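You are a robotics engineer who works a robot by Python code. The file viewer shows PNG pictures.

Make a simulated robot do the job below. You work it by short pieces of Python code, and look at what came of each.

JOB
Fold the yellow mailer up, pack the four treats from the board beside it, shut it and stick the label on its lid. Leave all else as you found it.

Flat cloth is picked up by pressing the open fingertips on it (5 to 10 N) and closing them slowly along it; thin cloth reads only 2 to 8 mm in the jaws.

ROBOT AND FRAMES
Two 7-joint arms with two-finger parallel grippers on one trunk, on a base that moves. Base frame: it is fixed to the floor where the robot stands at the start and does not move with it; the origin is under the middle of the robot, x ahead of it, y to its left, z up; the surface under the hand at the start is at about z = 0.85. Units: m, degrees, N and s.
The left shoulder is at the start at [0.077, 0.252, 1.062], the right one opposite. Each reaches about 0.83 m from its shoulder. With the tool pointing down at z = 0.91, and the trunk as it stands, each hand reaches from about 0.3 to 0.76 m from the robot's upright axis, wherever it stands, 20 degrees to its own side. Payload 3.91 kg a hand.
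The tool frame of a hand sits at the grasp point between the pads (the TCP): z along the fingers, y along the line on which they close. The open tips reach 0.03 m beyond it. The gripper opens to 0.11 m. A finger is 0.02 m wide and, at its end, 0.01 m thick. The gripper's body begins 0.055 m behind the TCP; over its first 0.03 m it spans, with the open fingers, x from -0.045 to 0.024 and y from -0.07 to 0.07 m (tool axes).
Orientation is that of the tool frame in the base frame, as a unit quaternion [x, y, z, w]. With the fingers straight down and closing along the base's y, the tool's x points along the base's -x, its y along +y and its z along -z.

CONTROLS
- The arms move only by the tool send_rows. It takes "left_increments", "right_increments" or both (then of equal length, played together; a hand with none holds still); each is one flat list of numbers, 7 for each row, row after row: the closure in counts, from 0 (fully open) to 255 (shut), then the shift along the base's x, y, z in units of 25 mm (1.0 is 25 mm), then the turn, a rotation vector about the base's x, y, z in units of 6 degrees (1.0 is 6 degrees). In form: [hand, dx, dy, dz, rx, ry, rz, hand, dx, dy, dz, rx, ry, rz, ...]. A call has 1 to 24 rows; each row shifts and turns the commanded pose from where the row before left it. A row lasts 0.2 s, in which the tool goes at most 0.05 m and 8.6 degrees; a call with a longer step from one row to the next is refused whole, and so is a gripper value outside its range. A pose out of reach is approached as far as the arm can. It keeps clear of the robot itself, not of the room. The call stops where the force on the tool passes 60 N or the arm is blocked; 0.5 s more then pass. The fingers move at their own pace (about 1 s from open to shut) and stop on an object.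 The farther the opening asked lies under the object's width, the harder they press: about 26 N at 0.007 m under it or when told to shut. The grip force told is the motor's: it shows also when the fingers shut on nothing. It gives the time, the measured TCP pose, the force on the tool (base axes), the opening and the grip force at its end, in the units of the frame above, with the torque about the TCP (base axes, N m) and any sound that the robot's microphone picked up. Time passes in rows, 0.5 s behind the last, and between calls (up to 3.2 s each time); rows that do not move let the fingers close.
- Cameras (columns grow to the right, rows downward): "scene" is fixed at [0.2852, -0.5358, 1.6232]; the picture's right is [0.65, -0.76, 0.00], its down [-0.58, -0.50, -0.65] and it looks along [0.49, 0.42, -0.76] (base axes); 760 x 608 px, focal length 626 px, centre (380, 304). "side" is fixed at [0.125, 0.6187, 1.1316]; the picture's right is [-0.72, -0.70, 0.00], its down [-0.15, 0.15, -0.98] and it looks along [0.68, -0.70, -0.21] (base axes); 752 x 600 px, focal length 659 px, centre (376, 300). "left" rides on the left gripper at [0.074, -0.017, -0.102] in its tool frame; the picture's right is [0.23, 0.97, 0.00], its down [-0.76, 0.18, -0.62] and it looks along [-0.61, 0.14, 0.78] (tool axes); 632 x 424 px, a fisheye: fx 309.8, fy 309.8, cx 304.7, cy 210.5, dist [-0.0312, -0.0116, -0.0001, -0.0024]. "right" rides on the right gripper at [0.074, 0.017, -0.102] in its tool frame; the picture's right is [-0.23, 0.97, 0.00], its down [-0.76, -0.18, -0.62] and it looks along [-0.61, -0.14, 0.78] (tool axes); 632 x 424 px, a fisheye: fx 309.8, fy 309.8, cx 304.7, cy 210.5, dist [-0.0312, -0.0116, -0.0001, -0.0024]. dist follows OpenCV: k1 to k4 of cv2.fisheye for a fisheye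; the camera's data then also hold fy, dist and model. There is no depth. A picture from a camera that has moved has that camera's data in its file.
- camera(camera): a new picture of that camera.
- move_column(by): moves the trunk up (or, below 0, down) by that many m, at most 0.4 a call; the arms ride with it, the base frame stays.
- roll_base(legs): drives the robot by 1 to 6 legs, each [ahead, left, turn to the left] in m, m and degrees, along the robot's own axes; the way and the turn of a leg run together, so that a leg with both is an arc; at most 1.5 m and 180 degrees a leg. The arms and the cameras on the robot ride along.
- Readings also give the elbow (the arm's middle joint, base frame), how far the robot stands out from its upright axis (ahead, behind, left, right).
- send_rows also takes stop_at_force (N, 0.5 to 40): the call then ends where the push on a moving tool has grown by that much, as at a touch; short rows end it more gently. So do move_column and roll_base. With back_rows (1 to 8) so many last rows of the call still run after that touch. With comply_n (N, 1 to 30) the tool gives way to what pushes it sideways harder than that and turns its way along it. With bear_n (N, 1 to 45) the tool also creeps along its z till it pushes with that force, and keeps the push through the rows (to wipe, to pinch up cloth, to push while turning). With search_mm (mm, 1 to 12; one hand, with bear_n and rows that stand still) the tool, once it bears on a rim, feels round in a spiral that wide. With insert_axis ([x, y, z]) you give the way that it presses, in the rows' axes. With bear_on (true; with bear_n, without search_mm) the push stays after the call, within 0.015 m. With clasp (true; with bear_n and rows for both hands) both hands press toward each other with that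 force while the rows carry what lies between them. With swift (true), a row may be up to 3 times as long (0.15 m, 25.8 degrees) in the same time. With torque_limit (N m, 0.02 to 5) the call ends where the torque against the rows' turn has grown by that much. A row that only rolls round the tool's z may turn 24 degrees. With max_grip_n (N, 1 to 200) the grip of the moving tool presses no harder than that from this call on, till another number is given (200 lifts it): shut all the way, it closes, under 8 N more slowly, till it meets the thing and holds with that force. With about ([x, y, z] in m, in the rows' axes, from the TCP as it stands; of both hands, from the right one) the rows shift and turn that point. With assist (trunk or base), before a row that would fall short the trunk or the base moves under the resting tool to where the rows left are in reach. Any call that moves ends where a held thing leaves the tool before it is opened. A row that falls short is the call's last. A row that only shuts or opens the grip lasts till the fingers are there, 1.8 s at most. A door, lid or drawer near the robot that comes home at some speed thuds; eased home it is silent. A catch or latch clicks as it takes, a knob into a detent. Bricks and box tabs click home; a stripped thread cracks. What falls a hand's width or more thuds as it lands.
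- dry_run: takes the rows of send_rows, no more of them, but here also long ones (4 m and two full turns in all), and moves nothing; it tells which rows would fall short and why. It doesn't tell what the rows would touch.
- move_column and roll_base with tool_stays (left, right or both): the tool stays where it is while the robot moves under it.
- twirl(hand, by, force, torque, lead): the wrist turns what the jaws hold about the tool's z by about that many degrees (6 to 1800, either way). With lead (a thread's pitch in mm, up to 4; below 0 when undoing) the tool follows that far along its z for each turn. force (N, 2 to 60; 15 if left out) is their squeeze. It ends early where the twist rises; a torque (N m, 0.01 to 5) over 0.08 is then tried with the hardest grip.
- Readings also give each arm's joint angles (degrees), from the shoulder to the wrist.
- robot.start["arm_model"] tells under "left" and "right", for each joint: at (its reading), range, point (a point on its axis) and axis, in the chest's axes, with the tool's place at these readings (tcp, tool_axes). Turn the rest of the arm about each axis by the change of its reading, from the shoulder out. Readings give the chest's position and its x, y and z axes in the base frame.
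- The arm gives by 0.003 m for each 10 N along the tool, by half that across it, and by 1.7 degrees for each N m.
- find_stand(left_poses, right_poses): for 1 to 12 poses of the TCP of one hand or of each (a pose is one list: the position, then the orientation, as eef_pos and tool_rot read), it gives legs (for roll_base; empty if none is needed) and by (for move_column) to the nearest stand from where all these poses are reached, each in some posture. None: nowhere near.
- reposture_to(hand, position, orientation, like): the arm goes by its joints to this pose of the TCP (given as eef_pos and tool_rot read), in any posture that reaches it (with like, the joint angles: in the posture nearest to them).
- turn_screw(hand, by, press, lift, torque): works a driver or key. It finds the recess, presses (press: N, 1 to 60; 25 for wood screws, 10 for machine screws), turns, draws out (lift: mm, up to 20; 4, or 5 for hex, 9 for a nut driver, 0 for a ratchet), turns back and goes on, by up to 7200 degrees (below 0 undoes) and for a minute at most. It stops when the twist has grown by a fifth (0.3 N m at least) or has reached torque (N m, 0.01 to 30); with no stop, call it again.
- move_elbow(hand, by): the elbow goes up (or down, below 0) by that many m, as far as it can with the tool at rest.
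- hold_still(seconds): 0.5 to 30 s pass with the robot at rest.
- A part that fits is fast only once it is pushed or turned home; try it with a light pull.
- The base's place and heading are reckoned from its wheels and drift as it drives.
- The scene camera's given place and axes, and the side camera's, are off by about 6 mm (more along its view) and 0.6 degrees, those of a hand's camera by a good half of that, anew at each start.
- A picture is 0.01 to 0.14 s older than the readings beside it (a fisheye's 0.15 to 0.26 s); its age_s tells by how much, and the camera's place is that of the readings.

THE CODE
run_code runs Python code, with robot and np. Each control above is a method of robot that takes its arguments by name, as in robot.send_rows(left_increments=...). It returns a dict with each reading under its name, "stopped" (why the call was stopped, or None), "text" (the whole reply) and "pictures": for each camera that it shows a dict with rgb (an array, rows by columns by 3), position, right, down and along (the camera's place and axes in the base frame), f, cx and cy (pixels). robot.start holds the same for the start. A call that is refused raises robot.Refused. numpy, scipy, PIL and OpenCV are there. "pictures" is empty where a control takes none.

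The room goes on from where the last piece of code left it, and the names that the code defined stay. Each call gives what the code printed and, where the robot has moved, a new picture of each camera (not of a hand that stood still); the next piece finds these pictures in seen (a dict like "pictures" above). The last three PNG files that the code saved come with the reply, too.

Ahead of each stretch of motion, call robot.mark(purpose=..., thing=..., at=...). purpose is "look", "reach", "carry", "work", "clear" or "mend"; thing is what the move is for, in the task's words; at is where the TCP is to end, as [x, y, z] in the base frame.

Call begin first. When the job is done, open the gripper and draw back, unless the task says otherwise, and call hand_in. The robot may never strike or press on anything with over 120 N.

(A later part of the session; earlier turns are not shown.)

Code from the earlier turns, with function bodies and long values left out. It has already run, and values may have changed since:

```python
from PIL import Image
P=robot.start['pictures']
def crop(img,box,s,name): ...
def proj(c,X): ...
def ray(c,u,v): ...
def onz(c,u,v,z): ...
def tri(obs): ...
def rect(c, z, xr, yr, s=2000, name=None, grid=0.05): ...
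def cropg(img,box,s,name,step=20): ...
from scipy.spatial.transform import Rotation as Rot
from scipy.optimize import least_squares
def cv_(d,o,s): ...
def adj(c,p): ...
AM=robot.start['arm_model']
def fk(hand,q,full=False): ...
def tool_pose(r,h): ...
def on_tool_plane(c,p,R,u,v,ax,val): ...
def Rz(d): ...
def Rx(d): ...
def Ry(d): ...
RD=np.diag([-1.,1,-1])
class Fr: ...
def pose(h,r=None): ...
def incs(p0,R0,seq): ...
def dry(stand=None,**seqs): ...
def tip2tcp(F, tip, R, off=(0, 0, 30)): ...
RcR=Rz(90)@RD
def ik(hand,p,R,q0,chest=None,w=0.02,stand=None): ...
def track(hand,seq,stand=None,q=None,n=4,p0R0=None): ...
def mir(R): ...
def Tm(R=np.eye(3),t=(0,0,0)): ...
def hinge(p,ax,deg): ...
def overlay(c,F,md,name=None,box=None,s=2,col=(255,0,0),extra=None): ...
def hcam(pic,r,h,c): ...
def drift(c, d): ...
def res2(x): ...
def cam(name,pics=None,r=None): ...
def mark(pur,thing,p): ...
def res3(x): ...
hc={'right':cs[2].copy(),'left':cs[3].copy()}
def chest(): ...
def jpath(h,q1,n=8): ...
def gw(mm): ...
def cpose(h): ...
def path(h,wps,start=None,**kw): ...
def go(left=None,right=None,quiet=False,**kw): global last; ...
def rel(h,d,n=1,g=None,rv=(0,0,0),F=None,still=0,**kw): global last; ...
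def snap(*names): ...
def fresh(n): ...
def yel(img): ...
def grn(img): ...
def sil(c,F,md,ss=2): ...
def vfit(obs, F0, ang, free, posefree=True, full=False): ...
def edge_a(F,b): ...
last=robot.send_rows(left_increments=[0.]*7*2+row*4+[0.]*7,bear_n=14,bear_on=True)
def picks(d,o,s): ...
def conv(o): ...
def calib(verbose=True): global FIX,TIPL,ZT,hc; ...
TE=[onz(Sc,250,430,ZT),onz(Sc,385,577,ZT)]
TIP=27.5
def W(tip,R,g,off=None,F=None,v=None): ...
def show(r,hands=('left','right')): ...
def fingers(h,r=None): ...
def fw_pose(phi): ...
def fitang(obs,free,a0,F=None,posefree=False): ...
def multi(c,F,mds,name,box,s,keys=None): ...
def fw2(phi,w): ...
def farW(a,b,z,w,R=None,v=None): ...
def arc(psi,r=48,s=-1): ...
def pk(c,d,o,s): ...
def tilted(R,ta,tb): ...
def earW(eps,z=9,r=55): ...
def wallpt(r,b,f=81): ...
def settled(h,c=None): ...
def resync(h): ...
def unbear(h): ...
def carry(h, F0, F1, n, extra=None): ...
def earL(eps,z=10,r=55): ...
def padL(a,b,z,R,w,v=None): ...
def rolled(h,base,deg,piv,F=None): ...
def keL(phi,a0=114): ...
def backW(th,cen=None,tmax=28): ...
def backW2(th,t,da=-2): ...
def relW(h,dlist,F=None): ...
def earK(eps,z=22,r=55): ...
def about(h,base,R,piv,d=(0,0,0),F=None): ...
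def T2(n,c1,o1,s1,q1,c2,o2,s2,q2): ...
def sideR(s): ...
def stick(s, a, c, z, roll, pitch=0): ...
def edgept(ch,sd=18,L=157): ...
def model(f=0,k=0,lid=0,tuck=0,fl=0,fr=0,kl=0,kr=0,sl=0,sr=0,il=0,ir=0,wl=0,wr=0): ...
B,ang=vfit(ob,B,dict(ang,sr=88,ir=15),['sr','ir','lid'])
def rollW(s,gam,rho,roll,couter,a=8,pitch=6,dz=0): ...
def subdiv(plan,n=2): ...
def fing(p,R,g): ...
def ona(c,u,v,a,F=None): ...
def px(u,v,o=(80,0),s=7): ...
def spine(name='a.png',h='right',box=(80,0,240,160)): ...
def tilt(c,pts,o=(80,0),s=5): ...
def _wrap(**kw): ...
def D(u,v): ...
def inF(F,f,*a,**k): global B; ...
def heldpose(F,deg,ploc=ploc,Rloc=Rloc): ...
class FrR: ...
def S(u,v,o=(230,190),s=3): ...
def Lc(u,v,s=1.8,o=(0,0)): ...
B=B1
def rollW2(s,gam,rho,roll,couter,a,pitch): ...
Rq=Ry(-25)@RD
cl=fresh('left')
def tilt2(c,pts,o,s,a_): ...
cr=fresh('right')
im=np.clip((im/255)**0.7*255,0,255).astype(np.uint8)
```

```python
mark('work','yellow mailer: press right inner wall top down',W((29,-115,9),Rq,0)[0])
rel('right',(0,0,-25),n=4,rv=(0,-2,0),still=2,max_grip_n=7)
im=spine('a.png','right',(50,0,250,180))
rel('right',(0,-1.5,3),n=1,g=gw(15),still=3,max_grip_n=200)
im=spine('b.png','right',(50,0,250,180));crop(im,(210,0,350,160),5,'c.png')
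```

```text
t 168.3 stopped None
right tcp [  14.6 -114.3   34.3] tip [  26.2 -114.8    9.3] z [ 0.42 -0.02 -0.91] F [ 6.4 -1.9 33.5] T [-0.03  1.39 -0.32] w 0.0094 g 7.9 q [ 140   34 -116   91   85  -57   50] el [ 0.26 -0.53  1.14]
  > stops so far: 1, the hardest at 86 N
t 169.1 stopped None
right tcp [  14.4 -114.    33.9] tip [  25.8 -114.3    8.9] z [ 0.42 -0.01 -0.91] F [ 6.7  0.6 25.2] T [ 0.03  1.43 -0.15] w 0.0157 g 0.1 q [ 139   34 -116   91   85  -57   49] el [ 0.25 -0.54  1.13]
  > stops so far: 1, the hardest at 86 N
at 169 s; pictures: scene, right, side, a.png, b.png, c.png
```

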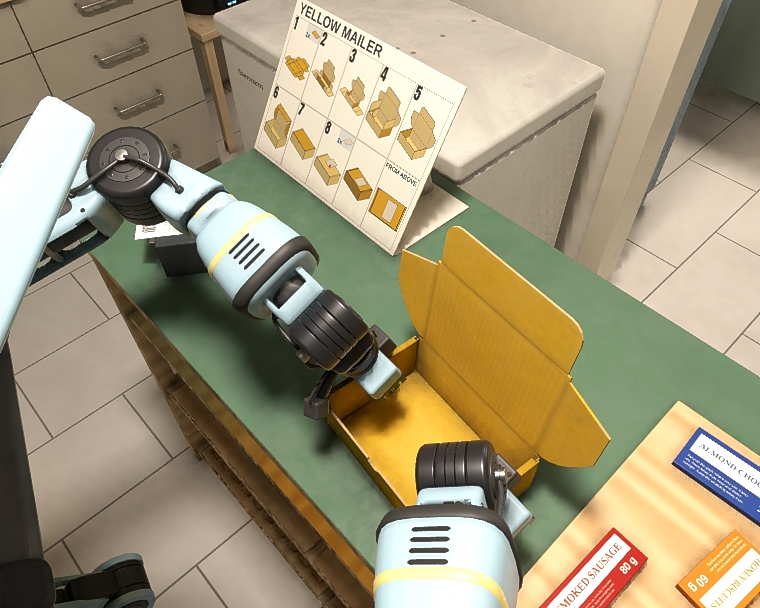

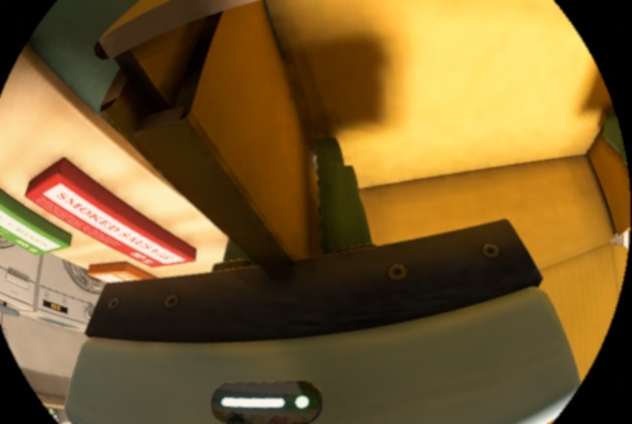

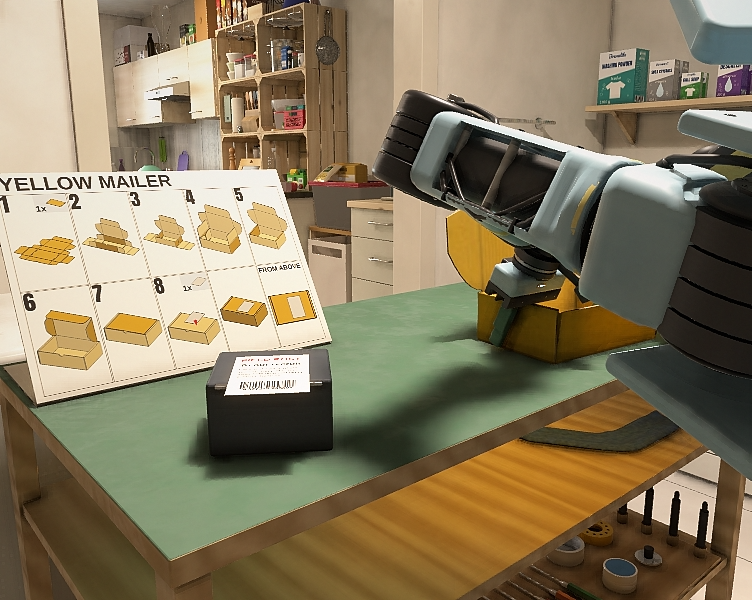

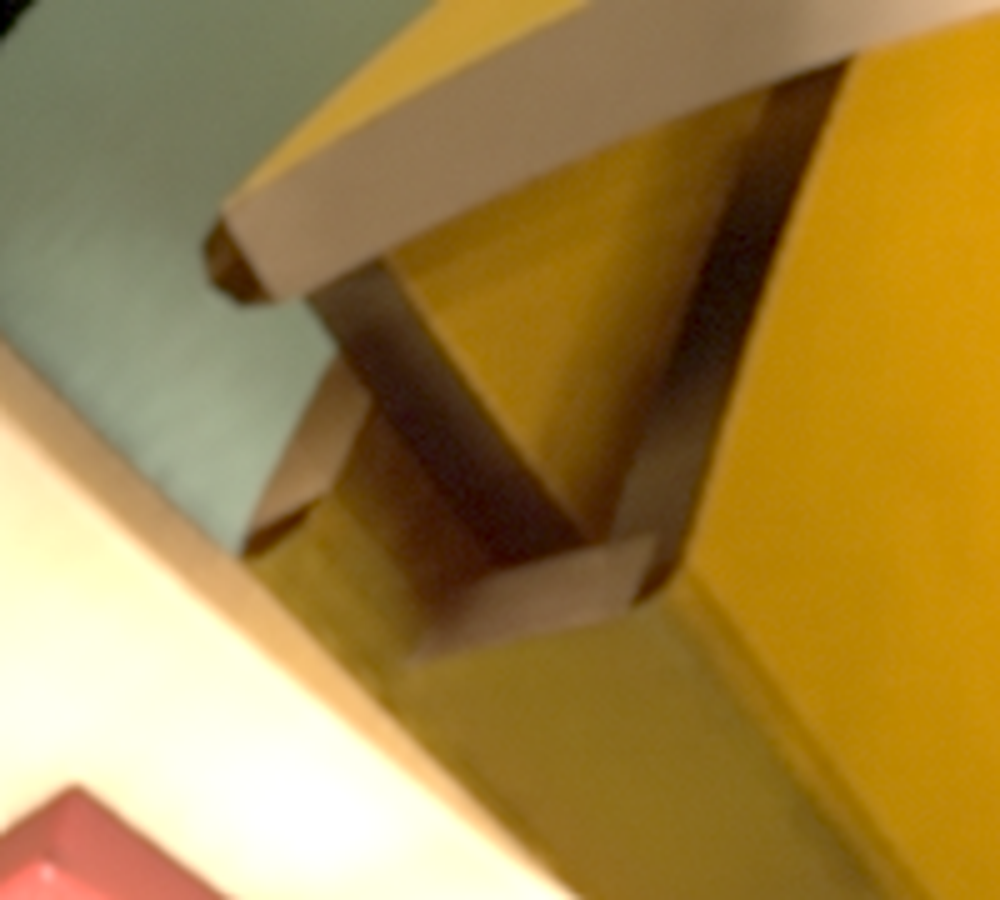

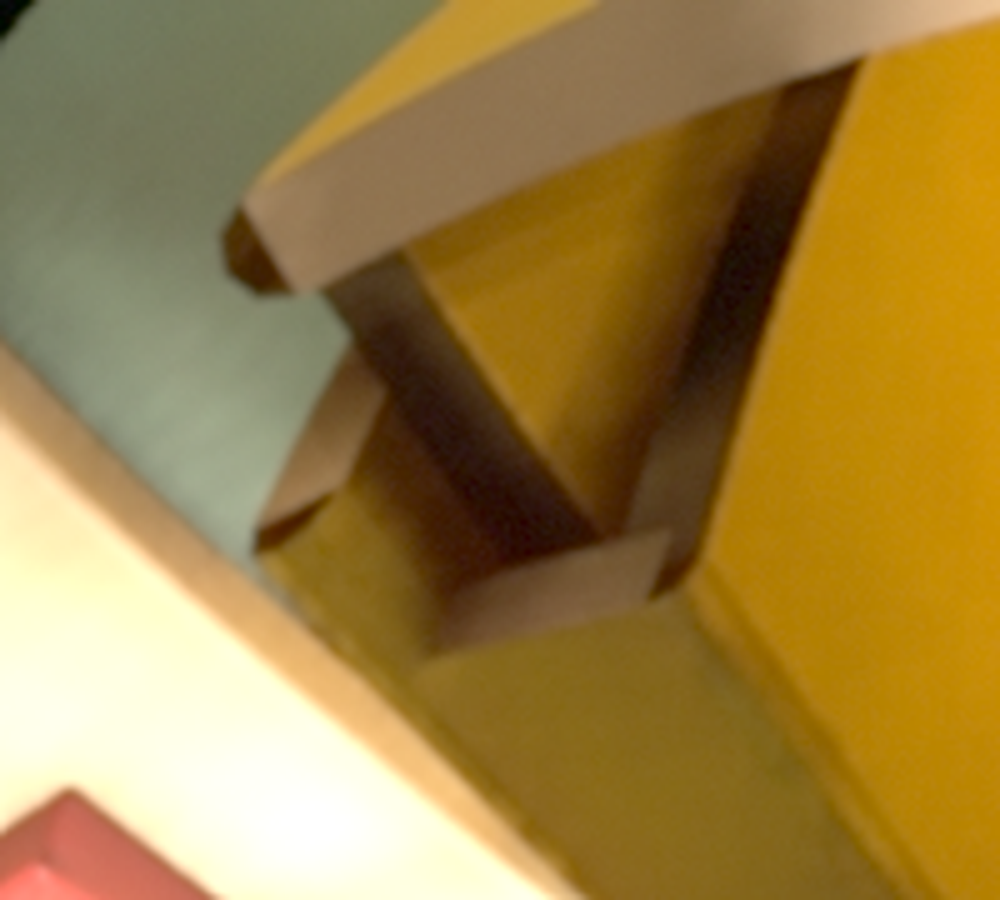

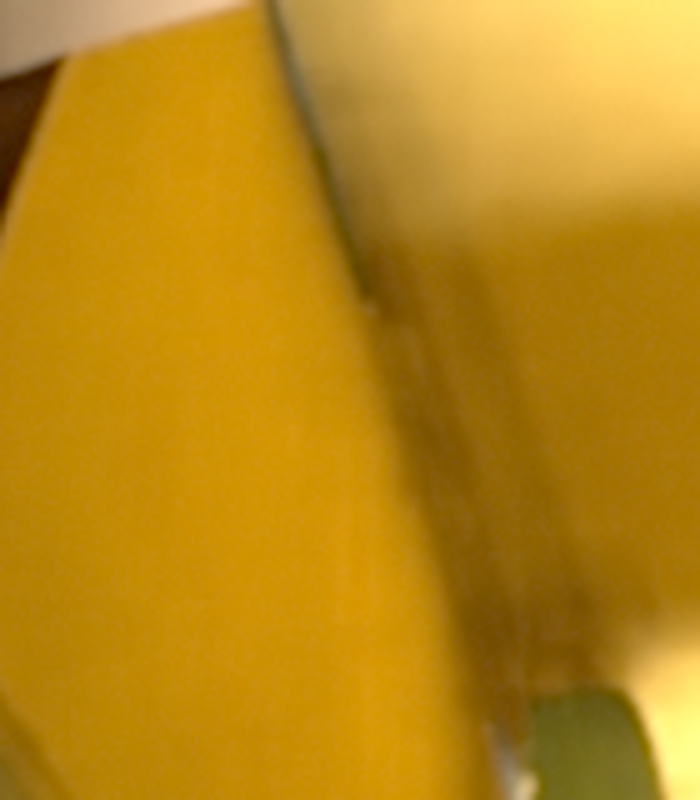

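```python
cs={n:fresh(n) for n in ['scene','side','left','right']}
r0=robot.start
pr0=hcam(P['right'],r0,'right',hc['right'])
crop(cs['scene']['rgb'],(510,390,760,608),4.5,'a.png')
crop(P['right']['rgb'],(0,0,632,424),2,'b.png')
crop(P['scene']['rgb'],(510,390,760,608),4.5,'c.png')
```

```text
at 169 s; pictures: a.png, b.png, c.png
```

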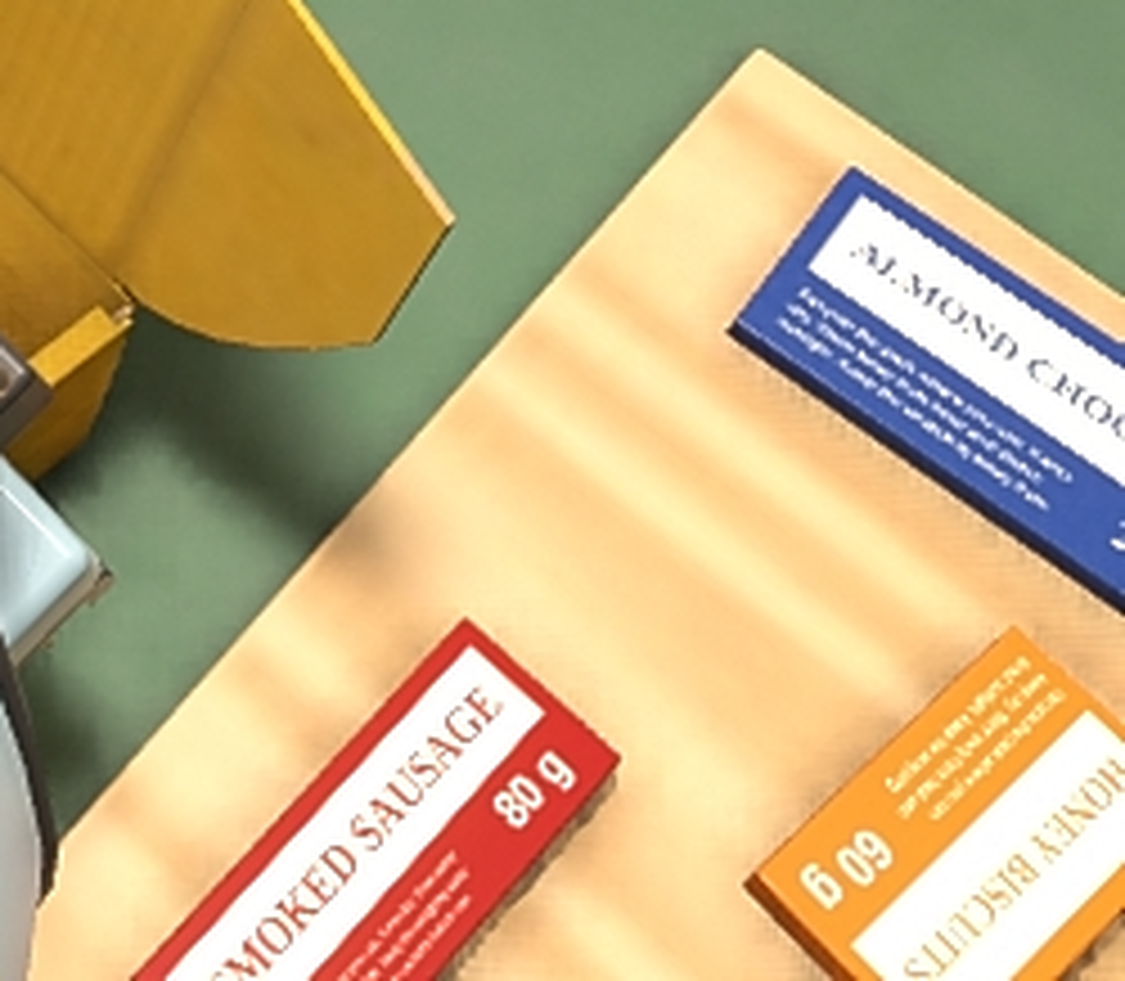

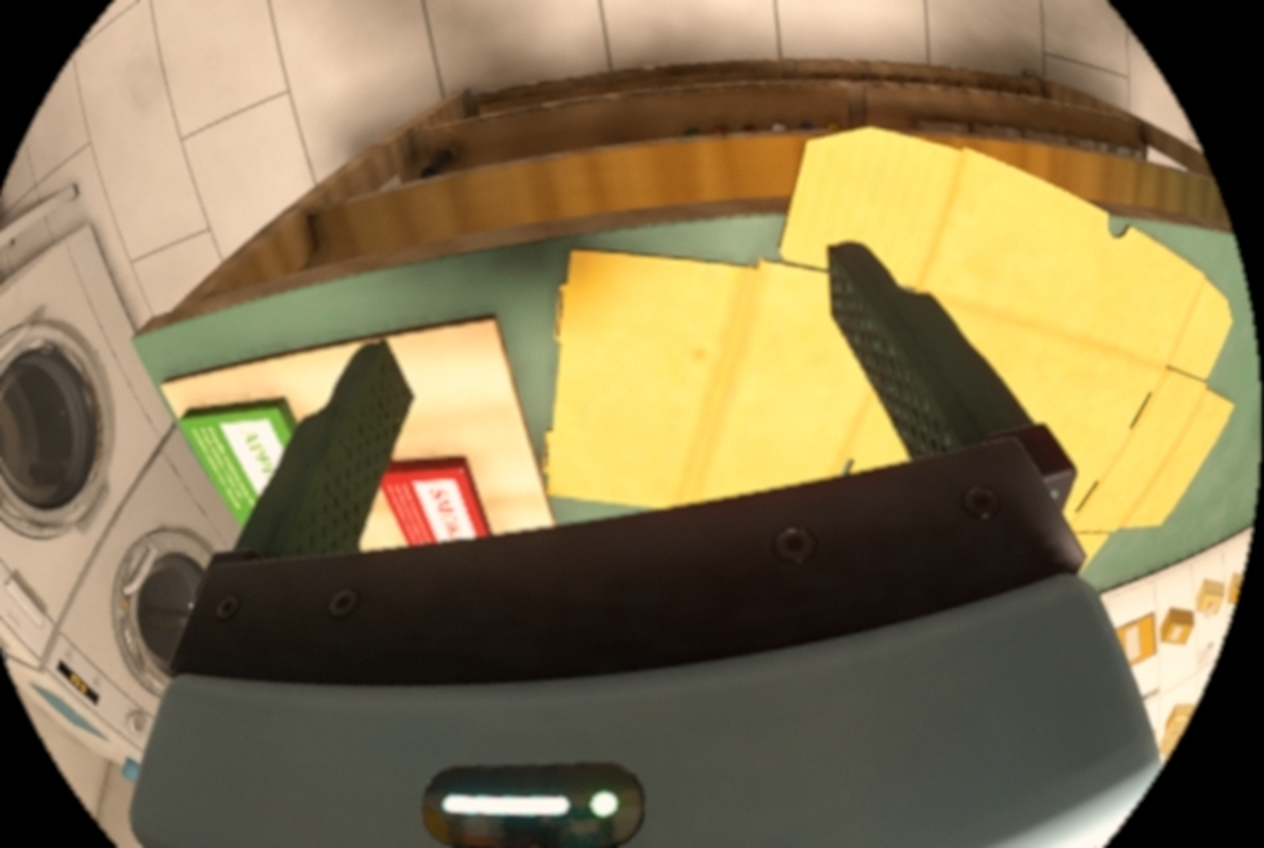

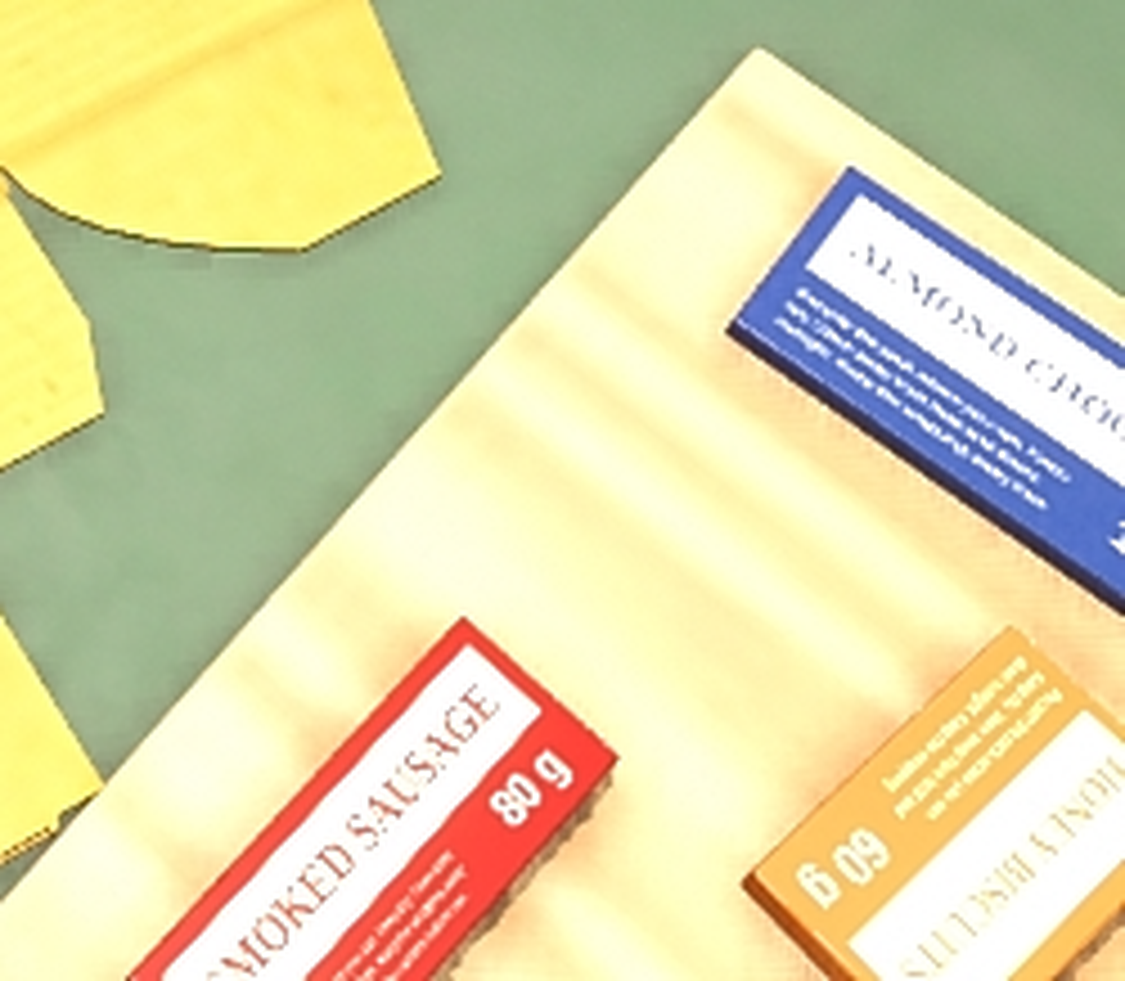

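```python
im=np.mean([robot.camera(camera='right')['pictures']['right']['rgb'].astype(float) for _ in range(4)],0).astype(np.uint8)
crop(im,(0,140,220,300),5.5,'a.png')
crop(P['right']['rgb'],(70,170,280,290),5.5,'b.png')
rect(cs['scene'],0.872,(0.45,0.95),(-0.80,-0.42),s=2200,name='c.png');
```

```text
at 169 s; pictures: a.png, b.png, c.png
```

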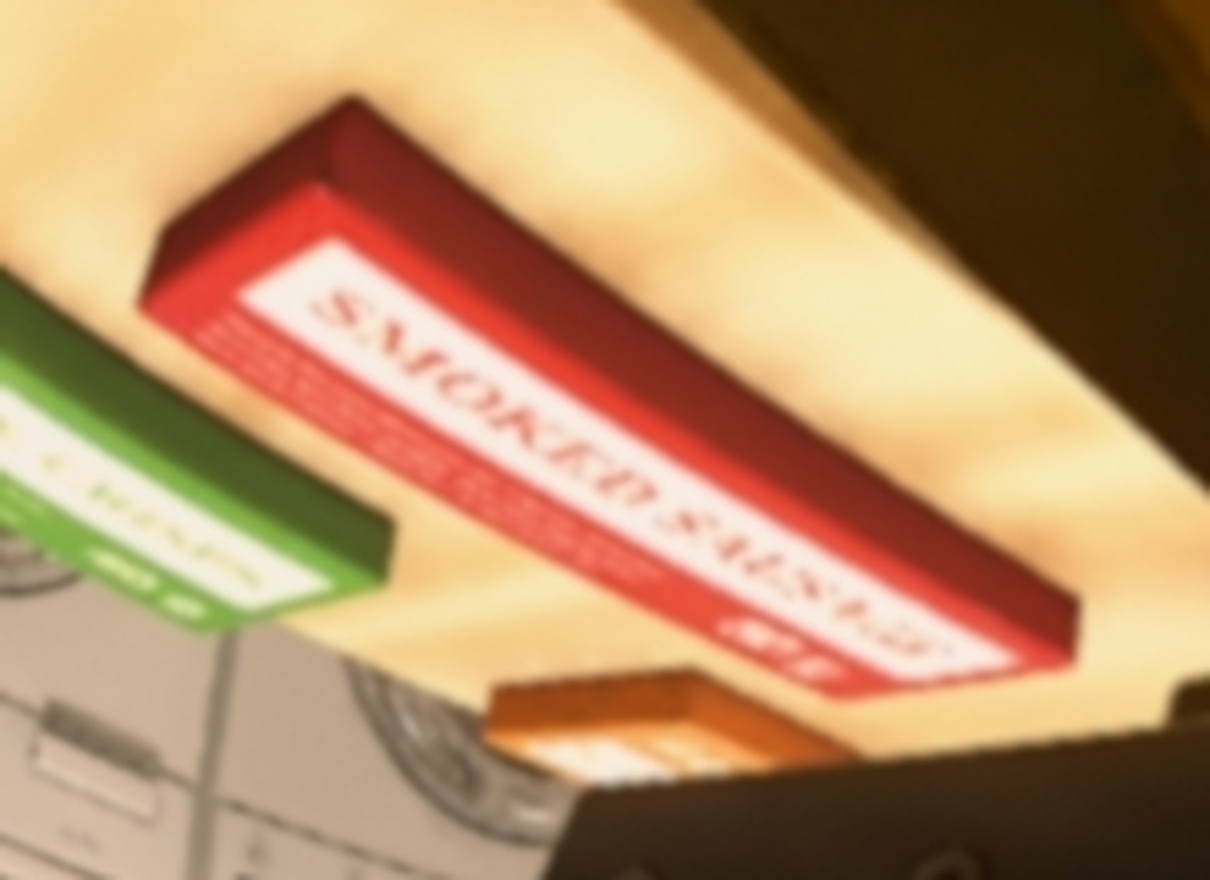

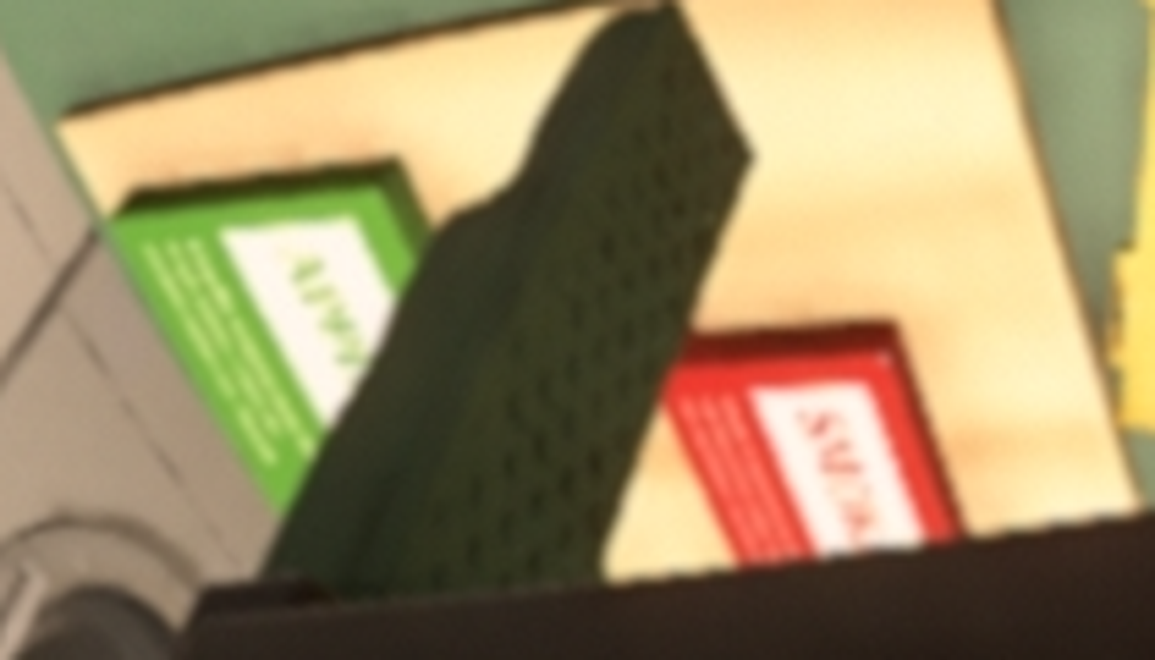

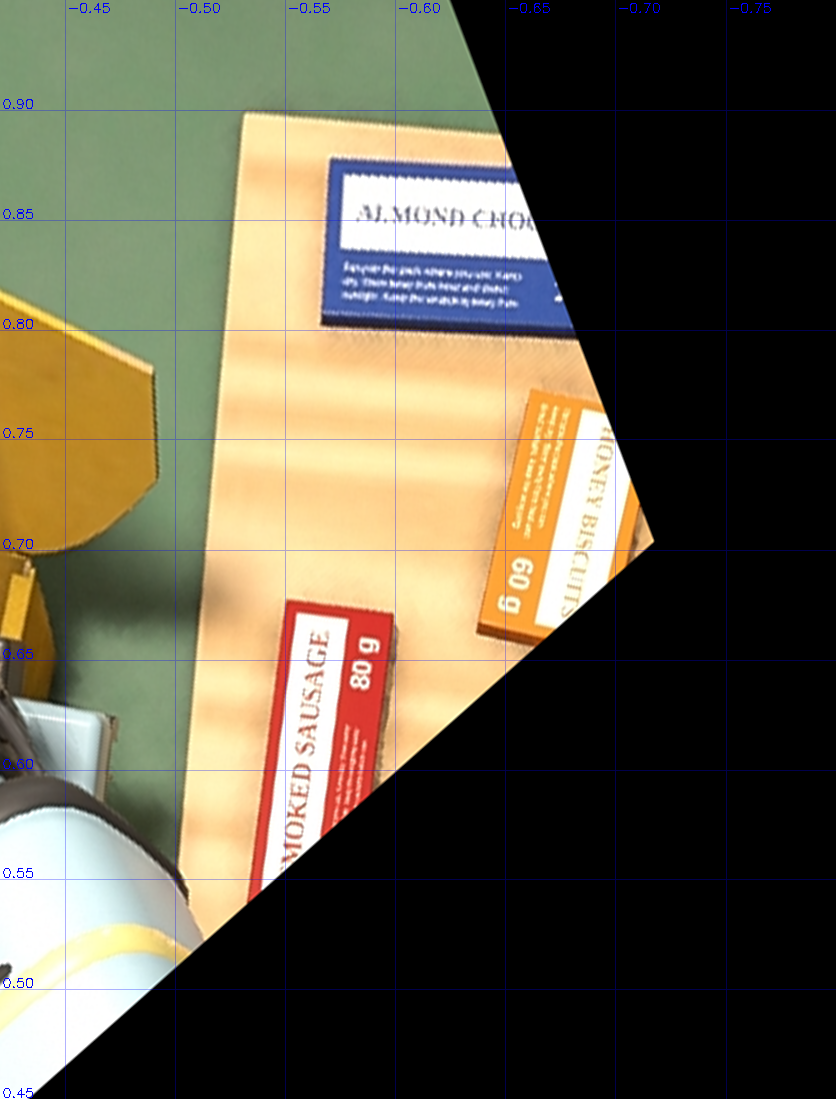

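```python
cr=fresh('right');sc=cs['scene']
def q(c,o,s): return lambda n,u,v:(c,n,o[0]+u/s-.5,o[1]+v/s-.5)
Rn=q(cr,(0,140),5.5);R0=q(pr0,(70,170),5.5);Sc=q(sc,(510,390),4.5)
TO={'red':[Rn('NLt',322,183),Rn('NLb',352,93),Rn('NRt',137,305),Rn('NRb',163,222),Rn('FLt',1075,662),Rn('FLb',1080,598),Rn('FRt',838,702),Sc('FLt',466,618),Sc('FRt',622,760),R0('NLt',887,357),R0('NLb',893,318)],
'green':[Rn('FLt',385,585),Rn('FLb',397,522),Rn('FRt',200,635),R0('NLt',378,178),R0('NLb',396,155),R0('NRt',113,218),R0('NRb',135,190)],
'orange':[Rn('NLt',690,722),Rn('NLb',693,666),Rn('NRt',487,738),Rn('NRb',492,686),Sc('NLt',752,872),Sc('NLb',744,886),Sc('FLt',1014,626)],
'blue':[Sc('FLt',853,166),Sc('NLt',733,320),Sc('NLb',726,331)]}
T0={'red':[.61,-.565,-7,.14,.05,.015],'green':[.56,-.68,-7,.12,.065,.015],'orange':[.71,-.68,-12,.11,.06,.015],'blue':[.84,-.645,-3,.072,.15,.010]}
def corner(t,n,zb):
    return np.r_[t[:2],zb]+Rz(t[2])@np.array([t[3]/2*(1 if n[0]=='F' else -1),t[4]/2*(1 if n[1]=='L' else -1),t[5]*(n[2]=='t')])
def fitT(TO,T0,zb0=0.859,free_zb=True):
    ks=list(TO)
    def r(x):
        rr=[(x[-1]-zb0)/(0.003 if free_zb else 1e-5)]
        for i,k in enumerate(ks):
            t=x[6*i:6*i+6]
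            for c,n,u,v in TO[k]: rr+=list(proj(c,corner(t,n,x[-1]))[0]-(u,v))
            rr+=list((t-T0[k])/np.array([.1,.1,20,.03,.03,.02]))
        return np.array(rr)
    s=least_squares(r,np.r_[np.concatenate([T0[k] for k in ks]),zb0],loss='soft_l1',x_scale=np.r_[np.tile([.001,.001,1,.001,.001,.001],len(ks)),.001])
    out={k:s.x[6*i:6*i+6] for i,k in enumerate(ks)};zb=s.x[-1]
    for k in ks: print(k,out[k].round(4),[np.round(proj(c,corner(out[k],n,zb))[0]-(u,v),1).tolist() for c,n,u,v in TO[k]])
    print('zb',zb);return out,zb
TR,ZB=fitT(TO,T0)
```

```text
red [ 0.6067 -0.5663 -7.3238  0.1375  0.0482  0.0103] [[-0.8, 0.1], [-0.3, -0.0], [-0.2, -0.0], [-0.2, 0.7], [0.2, -0.0], [-0.2, -0.3], [-0.1, -0.9], [0.5, 0.3], [0.0, -0.7], [0.7, 0.4], [1.4, 0.6]]
green [ 0.5355 -0.6604 -7.8294  0.1211  0.0733  0.0102] [[-0.1, -0.0], [-0.1, -0.0], [0.6, -0.8], [-0.2, 1.5], [0.4, -0.4], [-0.3, 0.0], [-0.2, -0.4]]
orange [ 7.14400e-01 -6.78200e-01 -1.26913e+01  1.08100e-01  5.84000e-02
  1.06000e-02] [[-0.5, -0.0], [0.1, -0.3], [-0.2, -0.4], [0.1, -0.3], [1.1, -0.2], [-0.3, -0.5], [-0.1, -0.1]]
blue [ 0.8411 -0.6432 -3.6634  0.0716  0.1501  0.0068] [[-0.0, -0.0], [0.1, 0.1], [-0.1, -0.1]]
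zb 0.8608131352107431
at 169 s; pictures: none, as the robot has not moved
```

```python
def grasp(k,zb,clear=2.0,dx=0):
    t=TR[k];R=Rz(t[2])@(RcR if k=='blue' else RD)
    return np.r_[t[:2],zb+(TIP+clear)/1000],R
G_={k:grasp(k,0.860) for k in TR}
place=W((-3,0,8),RcR,0)
def pq(p,R): return [float(v) for v in np.r_[p,Rot.from_matrix(R).as_quat()]]
ps=[pq(*G_[k]) for k in G_]+[pq(G_['blue'][0]+[0,0,.05],G_['blue'][1]),pq(*place[:2]),pq(place[0]+[0,0,.1],place[1])]
print(robot.find_stand(right_poses=ps)['text'])
print(TE,last['stands out'])
def wingpose(s,th,phi,tau,d0=45,s0=98,g=255,F=None,hg=(84,76.4)):
    # lid at th above shut, wing folded by phi; the tool pinches the wing's top outer corner
    t,f,ta=np.radians([th,phi,tau])
    u=np.array([-np.cos(t),0,np.sin(t)]);n=np.array([-np.sin(t),0,-np.cos(t)]);e=np.array([0,s,0.])
    dv=e*np.cos(f)+n*np.sin(f)
    tip=np.array([hg[0],s*109,hg[1]])+u*s0+dv*d0
    z=-(u*np.cos(ta)+dv*np.sin(ta));x=dv*np.cos(ta)-u*np.sin(ta)
    return W(tip,np.stack([x,np.cross(z,x),z],1),g,F=F)
for st in [(0.10,-0.40,12),(0.09,-0.42,18),(0.115,-0.38,5)]:
    print(st)
    track('right',[G_['blue'],place,G_['green'],G_['red'],G_['orange']],stand=st)
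    track('right',[wingpose(-1,95,0,22),wingpose(-1,92,50,22),wingpose(-1,90,95,22),wingpose(-1,55,93,18)],stand=st)
    track('left',[wingpose(1,95,0,22),wingpose(1,92,50,22),wingpose(1,90,95,22),wingpose(1,55,93,18)],stand=st)
print(AM['right']['range'],AM['left']['range'])
```

```text
legs: [[0.15, -0.225, 0.0], [0.0, 0.0, 60.0]]
by: 0.0
[array([ 0.47459688, -0.10663453,  0.85291342]), array([ 0.45304188, -0.37775242,  0.85291342])] [0.667, 0.313, 0.361, 0.495]
(0.1, -0.4, 12)
r [ 130   34 -107   46  103  -86  -64] err 0mm 0.0 elbow [ 0.55 -0.73  1.09] wrist [ 0.84 -0.64  1.08]
r [ 135   13 -104   90  103  -79    6] err 0mm 0.0 elbow [ 0.56 -0.61  1.13] wrist [ 0.6  -0.31  1.08]
r [ 138   80 -103  133   93  -90   73] err 0mm 0.0 elbow [ 0.38 -0.93  1.08] wrist [ 0.54 -0.66  1.08]
r [ 136   57 -103  117   96  -85   79] err 0mm 0.0 elbow [ 0.48 -0.85  1.1 ] wrist [ 0.61 -0.57  1.08]
r [ 135   61 -105   92   96  -86   55] err 0mm 0.0 elbow [ 0.47 -0.86  1.1 ] wrist [ 0.71 -0.68  1.08]
r [140  48 -87  94 115 -86 -18] err 0mm 0.0 elbow [ 0.5  -0.8   1.14] wrist [ 0.68 -0.56  1.23]
r [143  45 -85 112  96 -89  51] err 0mm 0.0 elbow [ 0.51 -0.79  1.16] wrist [ 0.57 -0.5   1.23]
r [150  29 -93 107  94 -98 103] err 0mm 0.0 elbow [ 0.52 -0.71  1.2 ] wrist [ 0.55 -0.4   1.23]
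r [ 152   19 -105  133   70 -104  134] err 0mm 0.0 elbow [ 0.52 -0.65  1.22] wrist [ 0.41 -0.38  1.11]
l [ 135   -1  -75   15  -77  111 -172] err 9mm 95.1 elbow [ 0.45 -0.11  1.14] wrist [ 0.74 -0.09  1.22]
l [ 128   24  -69   76  -86   94 -172] err 0mm 15.7 elbow [0.41 0.04 1.11] wrist [ 0.64 -0.12  1.23]
l [ 140   24  -85   90  -91   88 -129] err 0mm 0.0 elbow [0.4  0.03 1.16] wrist [ 0.58 -0.21  1.23]
l [ 132   42  -91  129 -131   72 -102] err 0mm 0.0 elbow [0.34 0.11 1.11] wrist [ 0.44 -0.18  1.11]
(0.09, -0.42, 18)
r [ 132   43 -107   53  102  -86  -60] err 0mm 0.0 elbow [ 0.55 -0.75  1.1 ] wrist [ 0.84 -0.64  1.08]
r [ 135   19 -104   92  101  -80    9] err 0mm 0.0 elbow [ 0.57 -0.61  1.12] wrist [ 0.6  -0.31  1.08]
r [ 137   86 -101  136   93  -92   76] err 0mm 0.0 elbow [ 0.39 -0.93  1.07] wrist [ 0.54 -0.66  1.08]
r [ 136   63 -103  120   95  -86   81] err 0mm 0.0 elbow [ 0.49 -0.85  1.1 ] wrist [ 0.61 -0.57  1.08]
r [ 136   68 -104   96   95  -88   57] err 0mm 0.0 elbow [ 0.48 -0.87  1.09] wrist [ 0.71 -0.68  1.08]
r [140  54 -86  97 114 -87 -15] err 0mm 0.0 elbow [ 0.52 -0.81  1.13] wrist [ 0.68 -0.56  1.23]
r [143  50 -85 115  96 -90  54] err 0mm 0.0 elbow [ 0.52 -0.79  1.15] wrist [ 0.57 -0.5   1.23]
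r [ 150   34  -94  109   94 -100  105] err 0mm 0.0 elbow [ 0.54 -0.71  1.2 ] wrist [ 0.55 -0.4   1.23]
r [ 153   22 -106  133   71 -107  136] err 0mm 0.0 elbow [ 0.54 -0.64  1.22] wrist [ 0.41 -0.38  1.11]
l [ 135   -7  -75   10  -74  108 -172] err 38mm 99.3 elbow [ 0.41 -0.12  1.14] wrist [ 0.71 -0.09  1.22]
l [ 129   14  -69   63  -87   94 -172] err 0mm 24.8 elbow [ 0.38 -0.    1.11] wrist [ 0.64 -0.12  1.23]
l [ 138   16  -84   81  -91   86 -137] err 0mm 0.0 elbow [ 0.37 -0.    1.16] wrist [ 0.58 -0.21  1.23]
l [ 131   36  -89  122 -130   67 -108] err 0mm 0.0 elbow [0.3  0.09 1.1 ] wrist [ 0.44 -0.18  1.11]
(0.115, -0.38, 5)
r [ 129   23 -107   36  105  -87  -70] err 0mm 0.0 elbow [ 0.54 -0.7   1.09] wrist [ 0.84 -0.64  1.08]
r [ 136    7 -104   88  104  -78    3] err 0mm 0.0 elbow [ 0.54 -0.61  1.13] wrist [ 0.6  -0.31  1.08]
r [ 138   72 -104  130   94  -88   71] err 0mm 0.0 elbow [ 0.37 -0.92  1.09] wrist [ 0.54 -0.66  1.08]
r [ 135   50 -103  114   96  -84   76] err 0mm 0.0 elbow [ 0.47 -0.84  1.11] wrist [ 0.61 -0.57  1.08]
r [ 134   52 -105   88   97  -85   52] err 0mm 0.0 elbow [ 0.46 -0.85  1.1 ] wrist [ 0.71 -0.68  1.08]
r [140  40 -87  90 117 -86 -21] err 0mm 0.0 elbow [ 0.49 -0.79  1.15] wrist [ 0.68 -0.56  1.23]
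r [142  39 -84 110  97 -87  48] err 0mm 0.0 elbow [ 0.49 -0.79  1.16] wrist [ 0.57 -0.5   1.23]
r [149  24 -91 105  94 -97 100] err 0mm 0.0 elbow [ 0.51 -0.71  1.2 ] wrist [ 0.55 -0.4   1.23]
r [ 152   15 -103  132   68 -102  132] err 0mm 0.0 elbow [ 0.51 -0.66  1.22] wrist [ 0.41 -0.38  1.11]
l [ 127   18  -62   49  -82  113 -172] err 1mm 74.0 elbow [ 0.48 -0.02  1.11] wrist [ 0.75 -0.1   1.23]
l [ 129   36  -70   89  -83   93 -172] err 0mm 6.7 elbow [0.44 0.07 1.11] wrist [ 0.64 -0.12  1.23]
l [ 141   33  -86  101  -90   90 -120] err 0mm 0.0 elbow [0.44 0.05 1.16] wrist [ 0.58 -0.21  1.23]
l [ 135   48  -91  138 -131   79  -95] err 0mm 0.0 elbow [0.39 0.12 1.11] wrist [ 0.44 -0.18  1.11]
[[-66.0, 170.0], [-23.0, 147.0], [-147.0, 147.0], [2.0, 144.0], [-164.0, 164.0], [-115.0, 115.0], [-172.0, 172.0]] [[-66.0, 170.0], [-23.0, 147.0], [-147.0, 147.0], [2.0, 144.0], [-164.0, 164.0], [-115.0, 115.0], [-172.0, 172.0]]
at 169 s; pictures: scene, side
```

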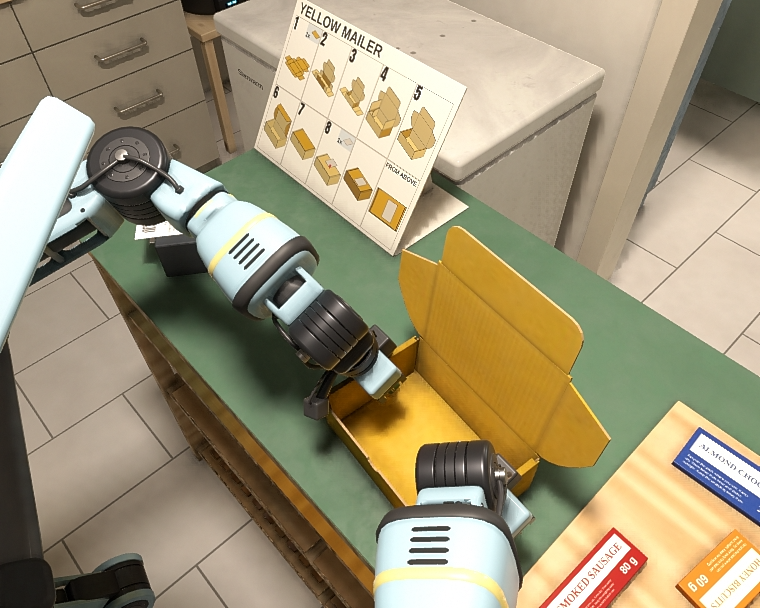

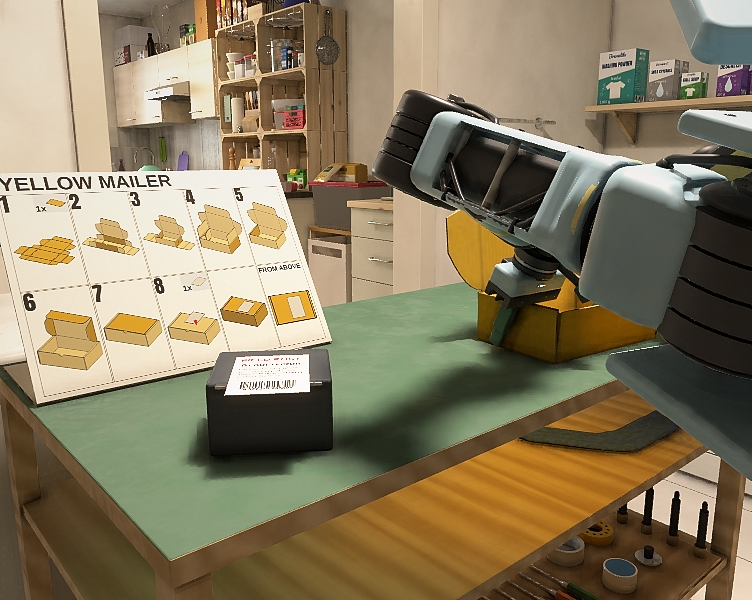

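```python
crop(P['right']['rgb'],(0,60,160,424),3,'a.png')
for uv in [(45,113),(66,165),(0,146),(30,130)]: print(uv,onz(pr0,*uv,0).round(2))
print('table corner',onz(pr0,67,167,ZT).round(3))
rb=last['robot x, y, heading'];S1=(0.11,-0.39,7)
def leg(rb,S):
    th=S[2]-rb[2];d=Rz(-(rb[2]+th/2))@np.array([S[0]-rb[0],S[1]-rb[1],0]);k=np.sinc(np.radians(th)/2/np.pi)
    return [float(d[0]/k),float(d[1]/k),float(th)]
def along(rb,lg,t):
    th=lg[2]*t;d=Rz(rb[2]+th/2)@np.array([lg[0]*t,lg[1]*t,0])*np.sinc(np.radians(th)/2/np.pi);return (rb[0]+d[0],rb[1]+d[1],rb[2]+th)
def ride(p,rb,S): return np.array([S[0],S[1],0])+Rz(S[2]-rb[2])@(np.array(p)-[rb[0],rb[1],0])
lg=leg(rb,S1);print(lg)
pR=ride([0.79,-0.65,0.99],S1,rb);pL=ride([0.47,-0.10,1.04],S1,rb);print(pR,pL)
for t_ in np.linspace(0,1,6): S_=along(rb,lg,t_);print(np.round(S_,3),ride(pR,rb,S_).round(3),ride(pL,rb,S_).round(3))
print('wing',B.p(model(**ang)['wingR']).round(3))
```

```text
(45, 113) [ 0.31 -1.71  0.  ]
(66, 165) [ 0.62 -1.75  0.  ]
(0, 146) [ 0.26 -2.34  0.  ]
(30, 130) [ 0.33 -1.91  0.  ]
table corner [ 0.418 -0.706  0.853]
[0.08623470363755963, -0.3656499403944087, 27.7]
[ 0.54960873 -0.56659493  0.99      ] [0.5219459  0.06912102 1.04      ]
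[ 6.80e-02 -2.00e-02 -2.07e+01] [ 0.55  -0.567  0.99 ] [0.522 0.069 1.04 ]
[  0.062  -0.095 -15.16 ] [ 0.594 -0.592  0.99 ] [0.505 0.038 1.04 ]
[ 0.063 -0.17  -9.62 ] [ 0.641 -0.614  0.99 ] [0.491 0.005 1.04 ]
[ 0.072 -0.245 -4.08 ] [ 0.689 -0.631  0.99 ] [ 0.481 -0.029  1.04 ]
[ 0.087 -0.318  1.46 ] [ 0.739 -0.643  0.99 ] [ 0.474 -0.064  1.04 ]
[ 0.11 -0.39  7.  ] [ 0.79 -0.65  0.99] [ 0.47 -0.1   1.04]
wing [[ 0.669 -0.433  0.93 ]
 [ 0.667 -0.452  0.937]
 [ 0.665 -0.472  0.952]
 [ 0.665 -0.487  0.972]
 [ 0.666 -0.498  0.996]
 [ 0.673 -0.499  1.047]
 [ 0.687 -0.436  1.073]]
at 169 s; pictures: a.png
```

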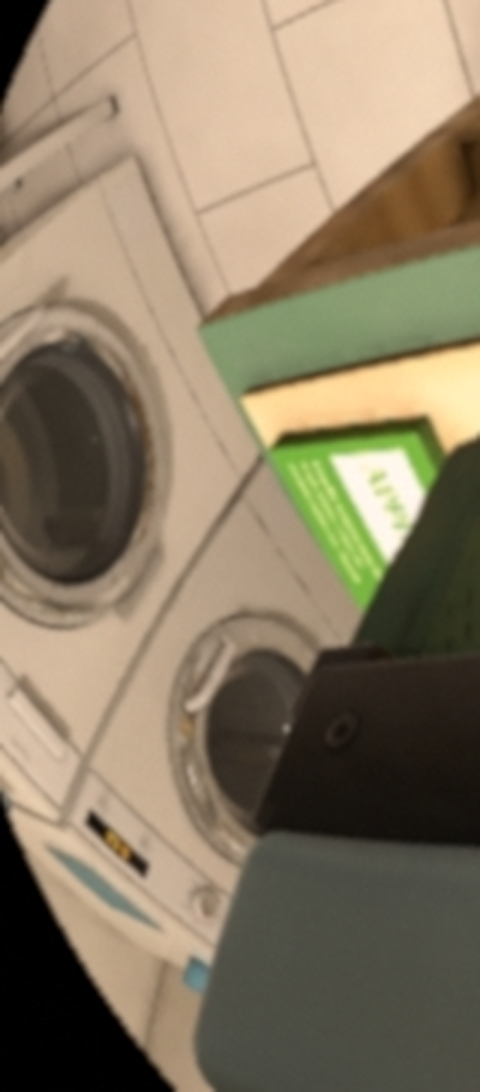

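```python
pr,Rr=settled('right');pl,Rl=settled('left')
def up(p,dz,da=0): return p+B.R@np.array([da,0,dz])/1000
RRb=Rz(TR['blue'][2]-lg[2])@RcR
RLp=Rz(-14)@Ry(-12)@RD
rs=[(up(pr,6),Rr,gw(24))];rs+=path('right',[(up(pr,92,-12),Rr,gw(24)),(np.array([0.55,-0.49,1.0]),Rz(12)@Ry(-10)@RD,gw(60)),(pR+[0,0,0.01],RRb,gw(95))],start=rs[0][:2],v=0.04,w=8)
ls=[(up(pl,6),Rl,gw(24))];ls+=path('left',[(up(pl,92,-12),Rl,gw(24)),(np.array([0.55,-0.09,1.04]),RLp,gw(24)),(pL+[0,0,0.01],RLp,gw(24))],start=ls[0][:2],v=0.04,w=8)
print(len(rs),len(ls),[r_[2] for r_ in rs],[r_[2] for r_ in ls])
```

```text
14 13 [199, 215, 205, 192, 168, 144, 121, 106, 93, 80, 67, 54, 41, 35] [199, 215, 206, 199, 199, 199, 199, 199, 199, 199, 199, 199, 199]
at 169 s; pictures: none, as the robot has not moved
```

```python
rs=[(a,b,min(g,199)) for a,b,g in rs];ls=[(a,b,min(g,199)) for a,b,g in ls]
print(dry(left=ls+[ls[-1]]*(len(rs)-len(ls)),right=rs))
mark('clear','yellow mailer',rs[-1][0])
go(left=ls,right=rs)
pre={n:fresh(n) for n in ['scene','side','left','right']};pre_r=last
```

```text
every row is in reach
t 172.7 stopped None
left tcp [-149.2  364.1  196. ] tip [-143.5  364.2  169.1] z [ 0.21  0.   -0.98] F [ 0.5 -0.1 -0.6] T [ 0.01  0.   -0.02] w 0.0241 g 0.0 q [ 155   59  -91  130  -72   98 -100] el [0.48 0.38 1.17]
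right tcp [ -11.1 -260.5  147.5] tip [ -10.6 -260.8  120. ] z [ 0.02 -0.01 -1.  ] F [-0.1  0.1 -0.2] T [ 0.    0.   -0.01] w 0.0945 g 0.1 q [ 143   36 -107   60  106  -94  -57] el [ 0.24 -0.54  1.16]
  > stops so far: 1, the hardest at 86 N
at 173 s; pictures: scene, right, left, side
```

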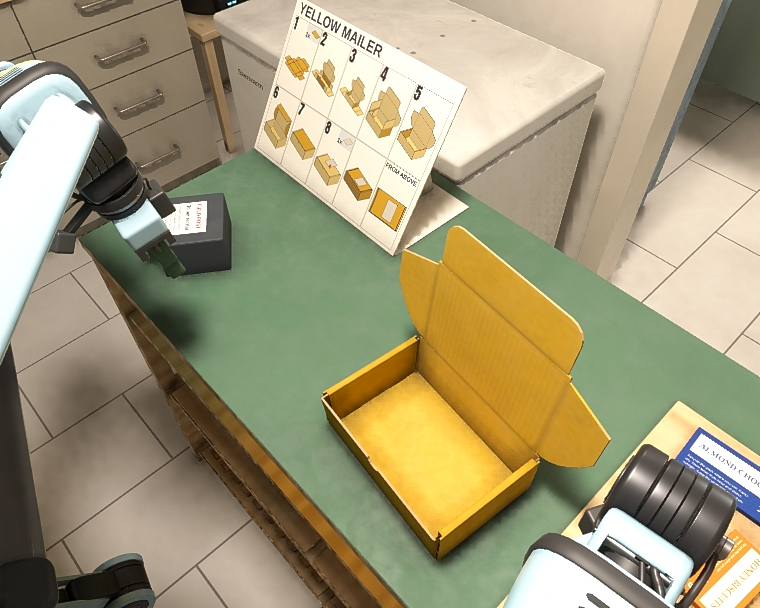

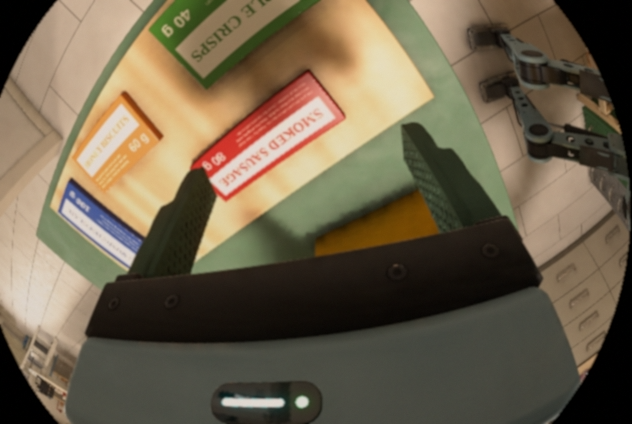

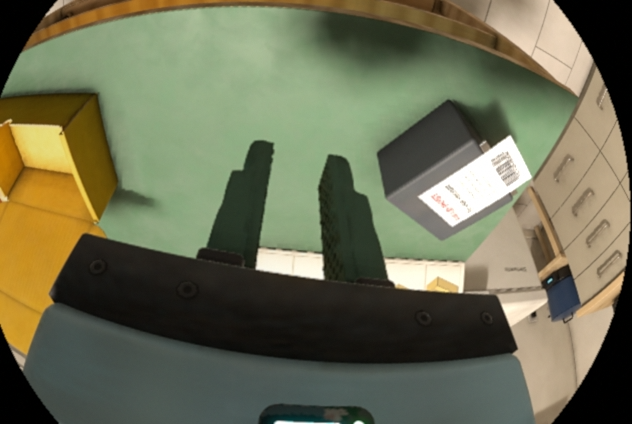

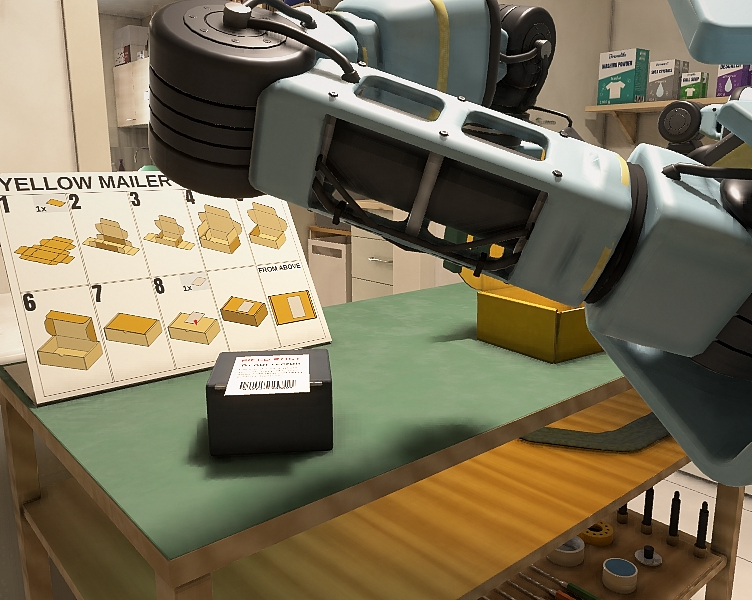

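```python
def avg(h,n=4): return np.mean([robot.camera(camera=h)['pictures'][h]['rgb'].astype(float) for _ in range(n)],0).astype(np.uint8)
crop(avg('right'),(40,0,360,280),4,'a.png')
crop(avg('scene'),(310,215,630,570),3.5,'b.png')
crop(avg('left'),(365,90,555,250),6,'c.png')
```

```text
at 173 s; pictures: a.png, b.png, c.png
```

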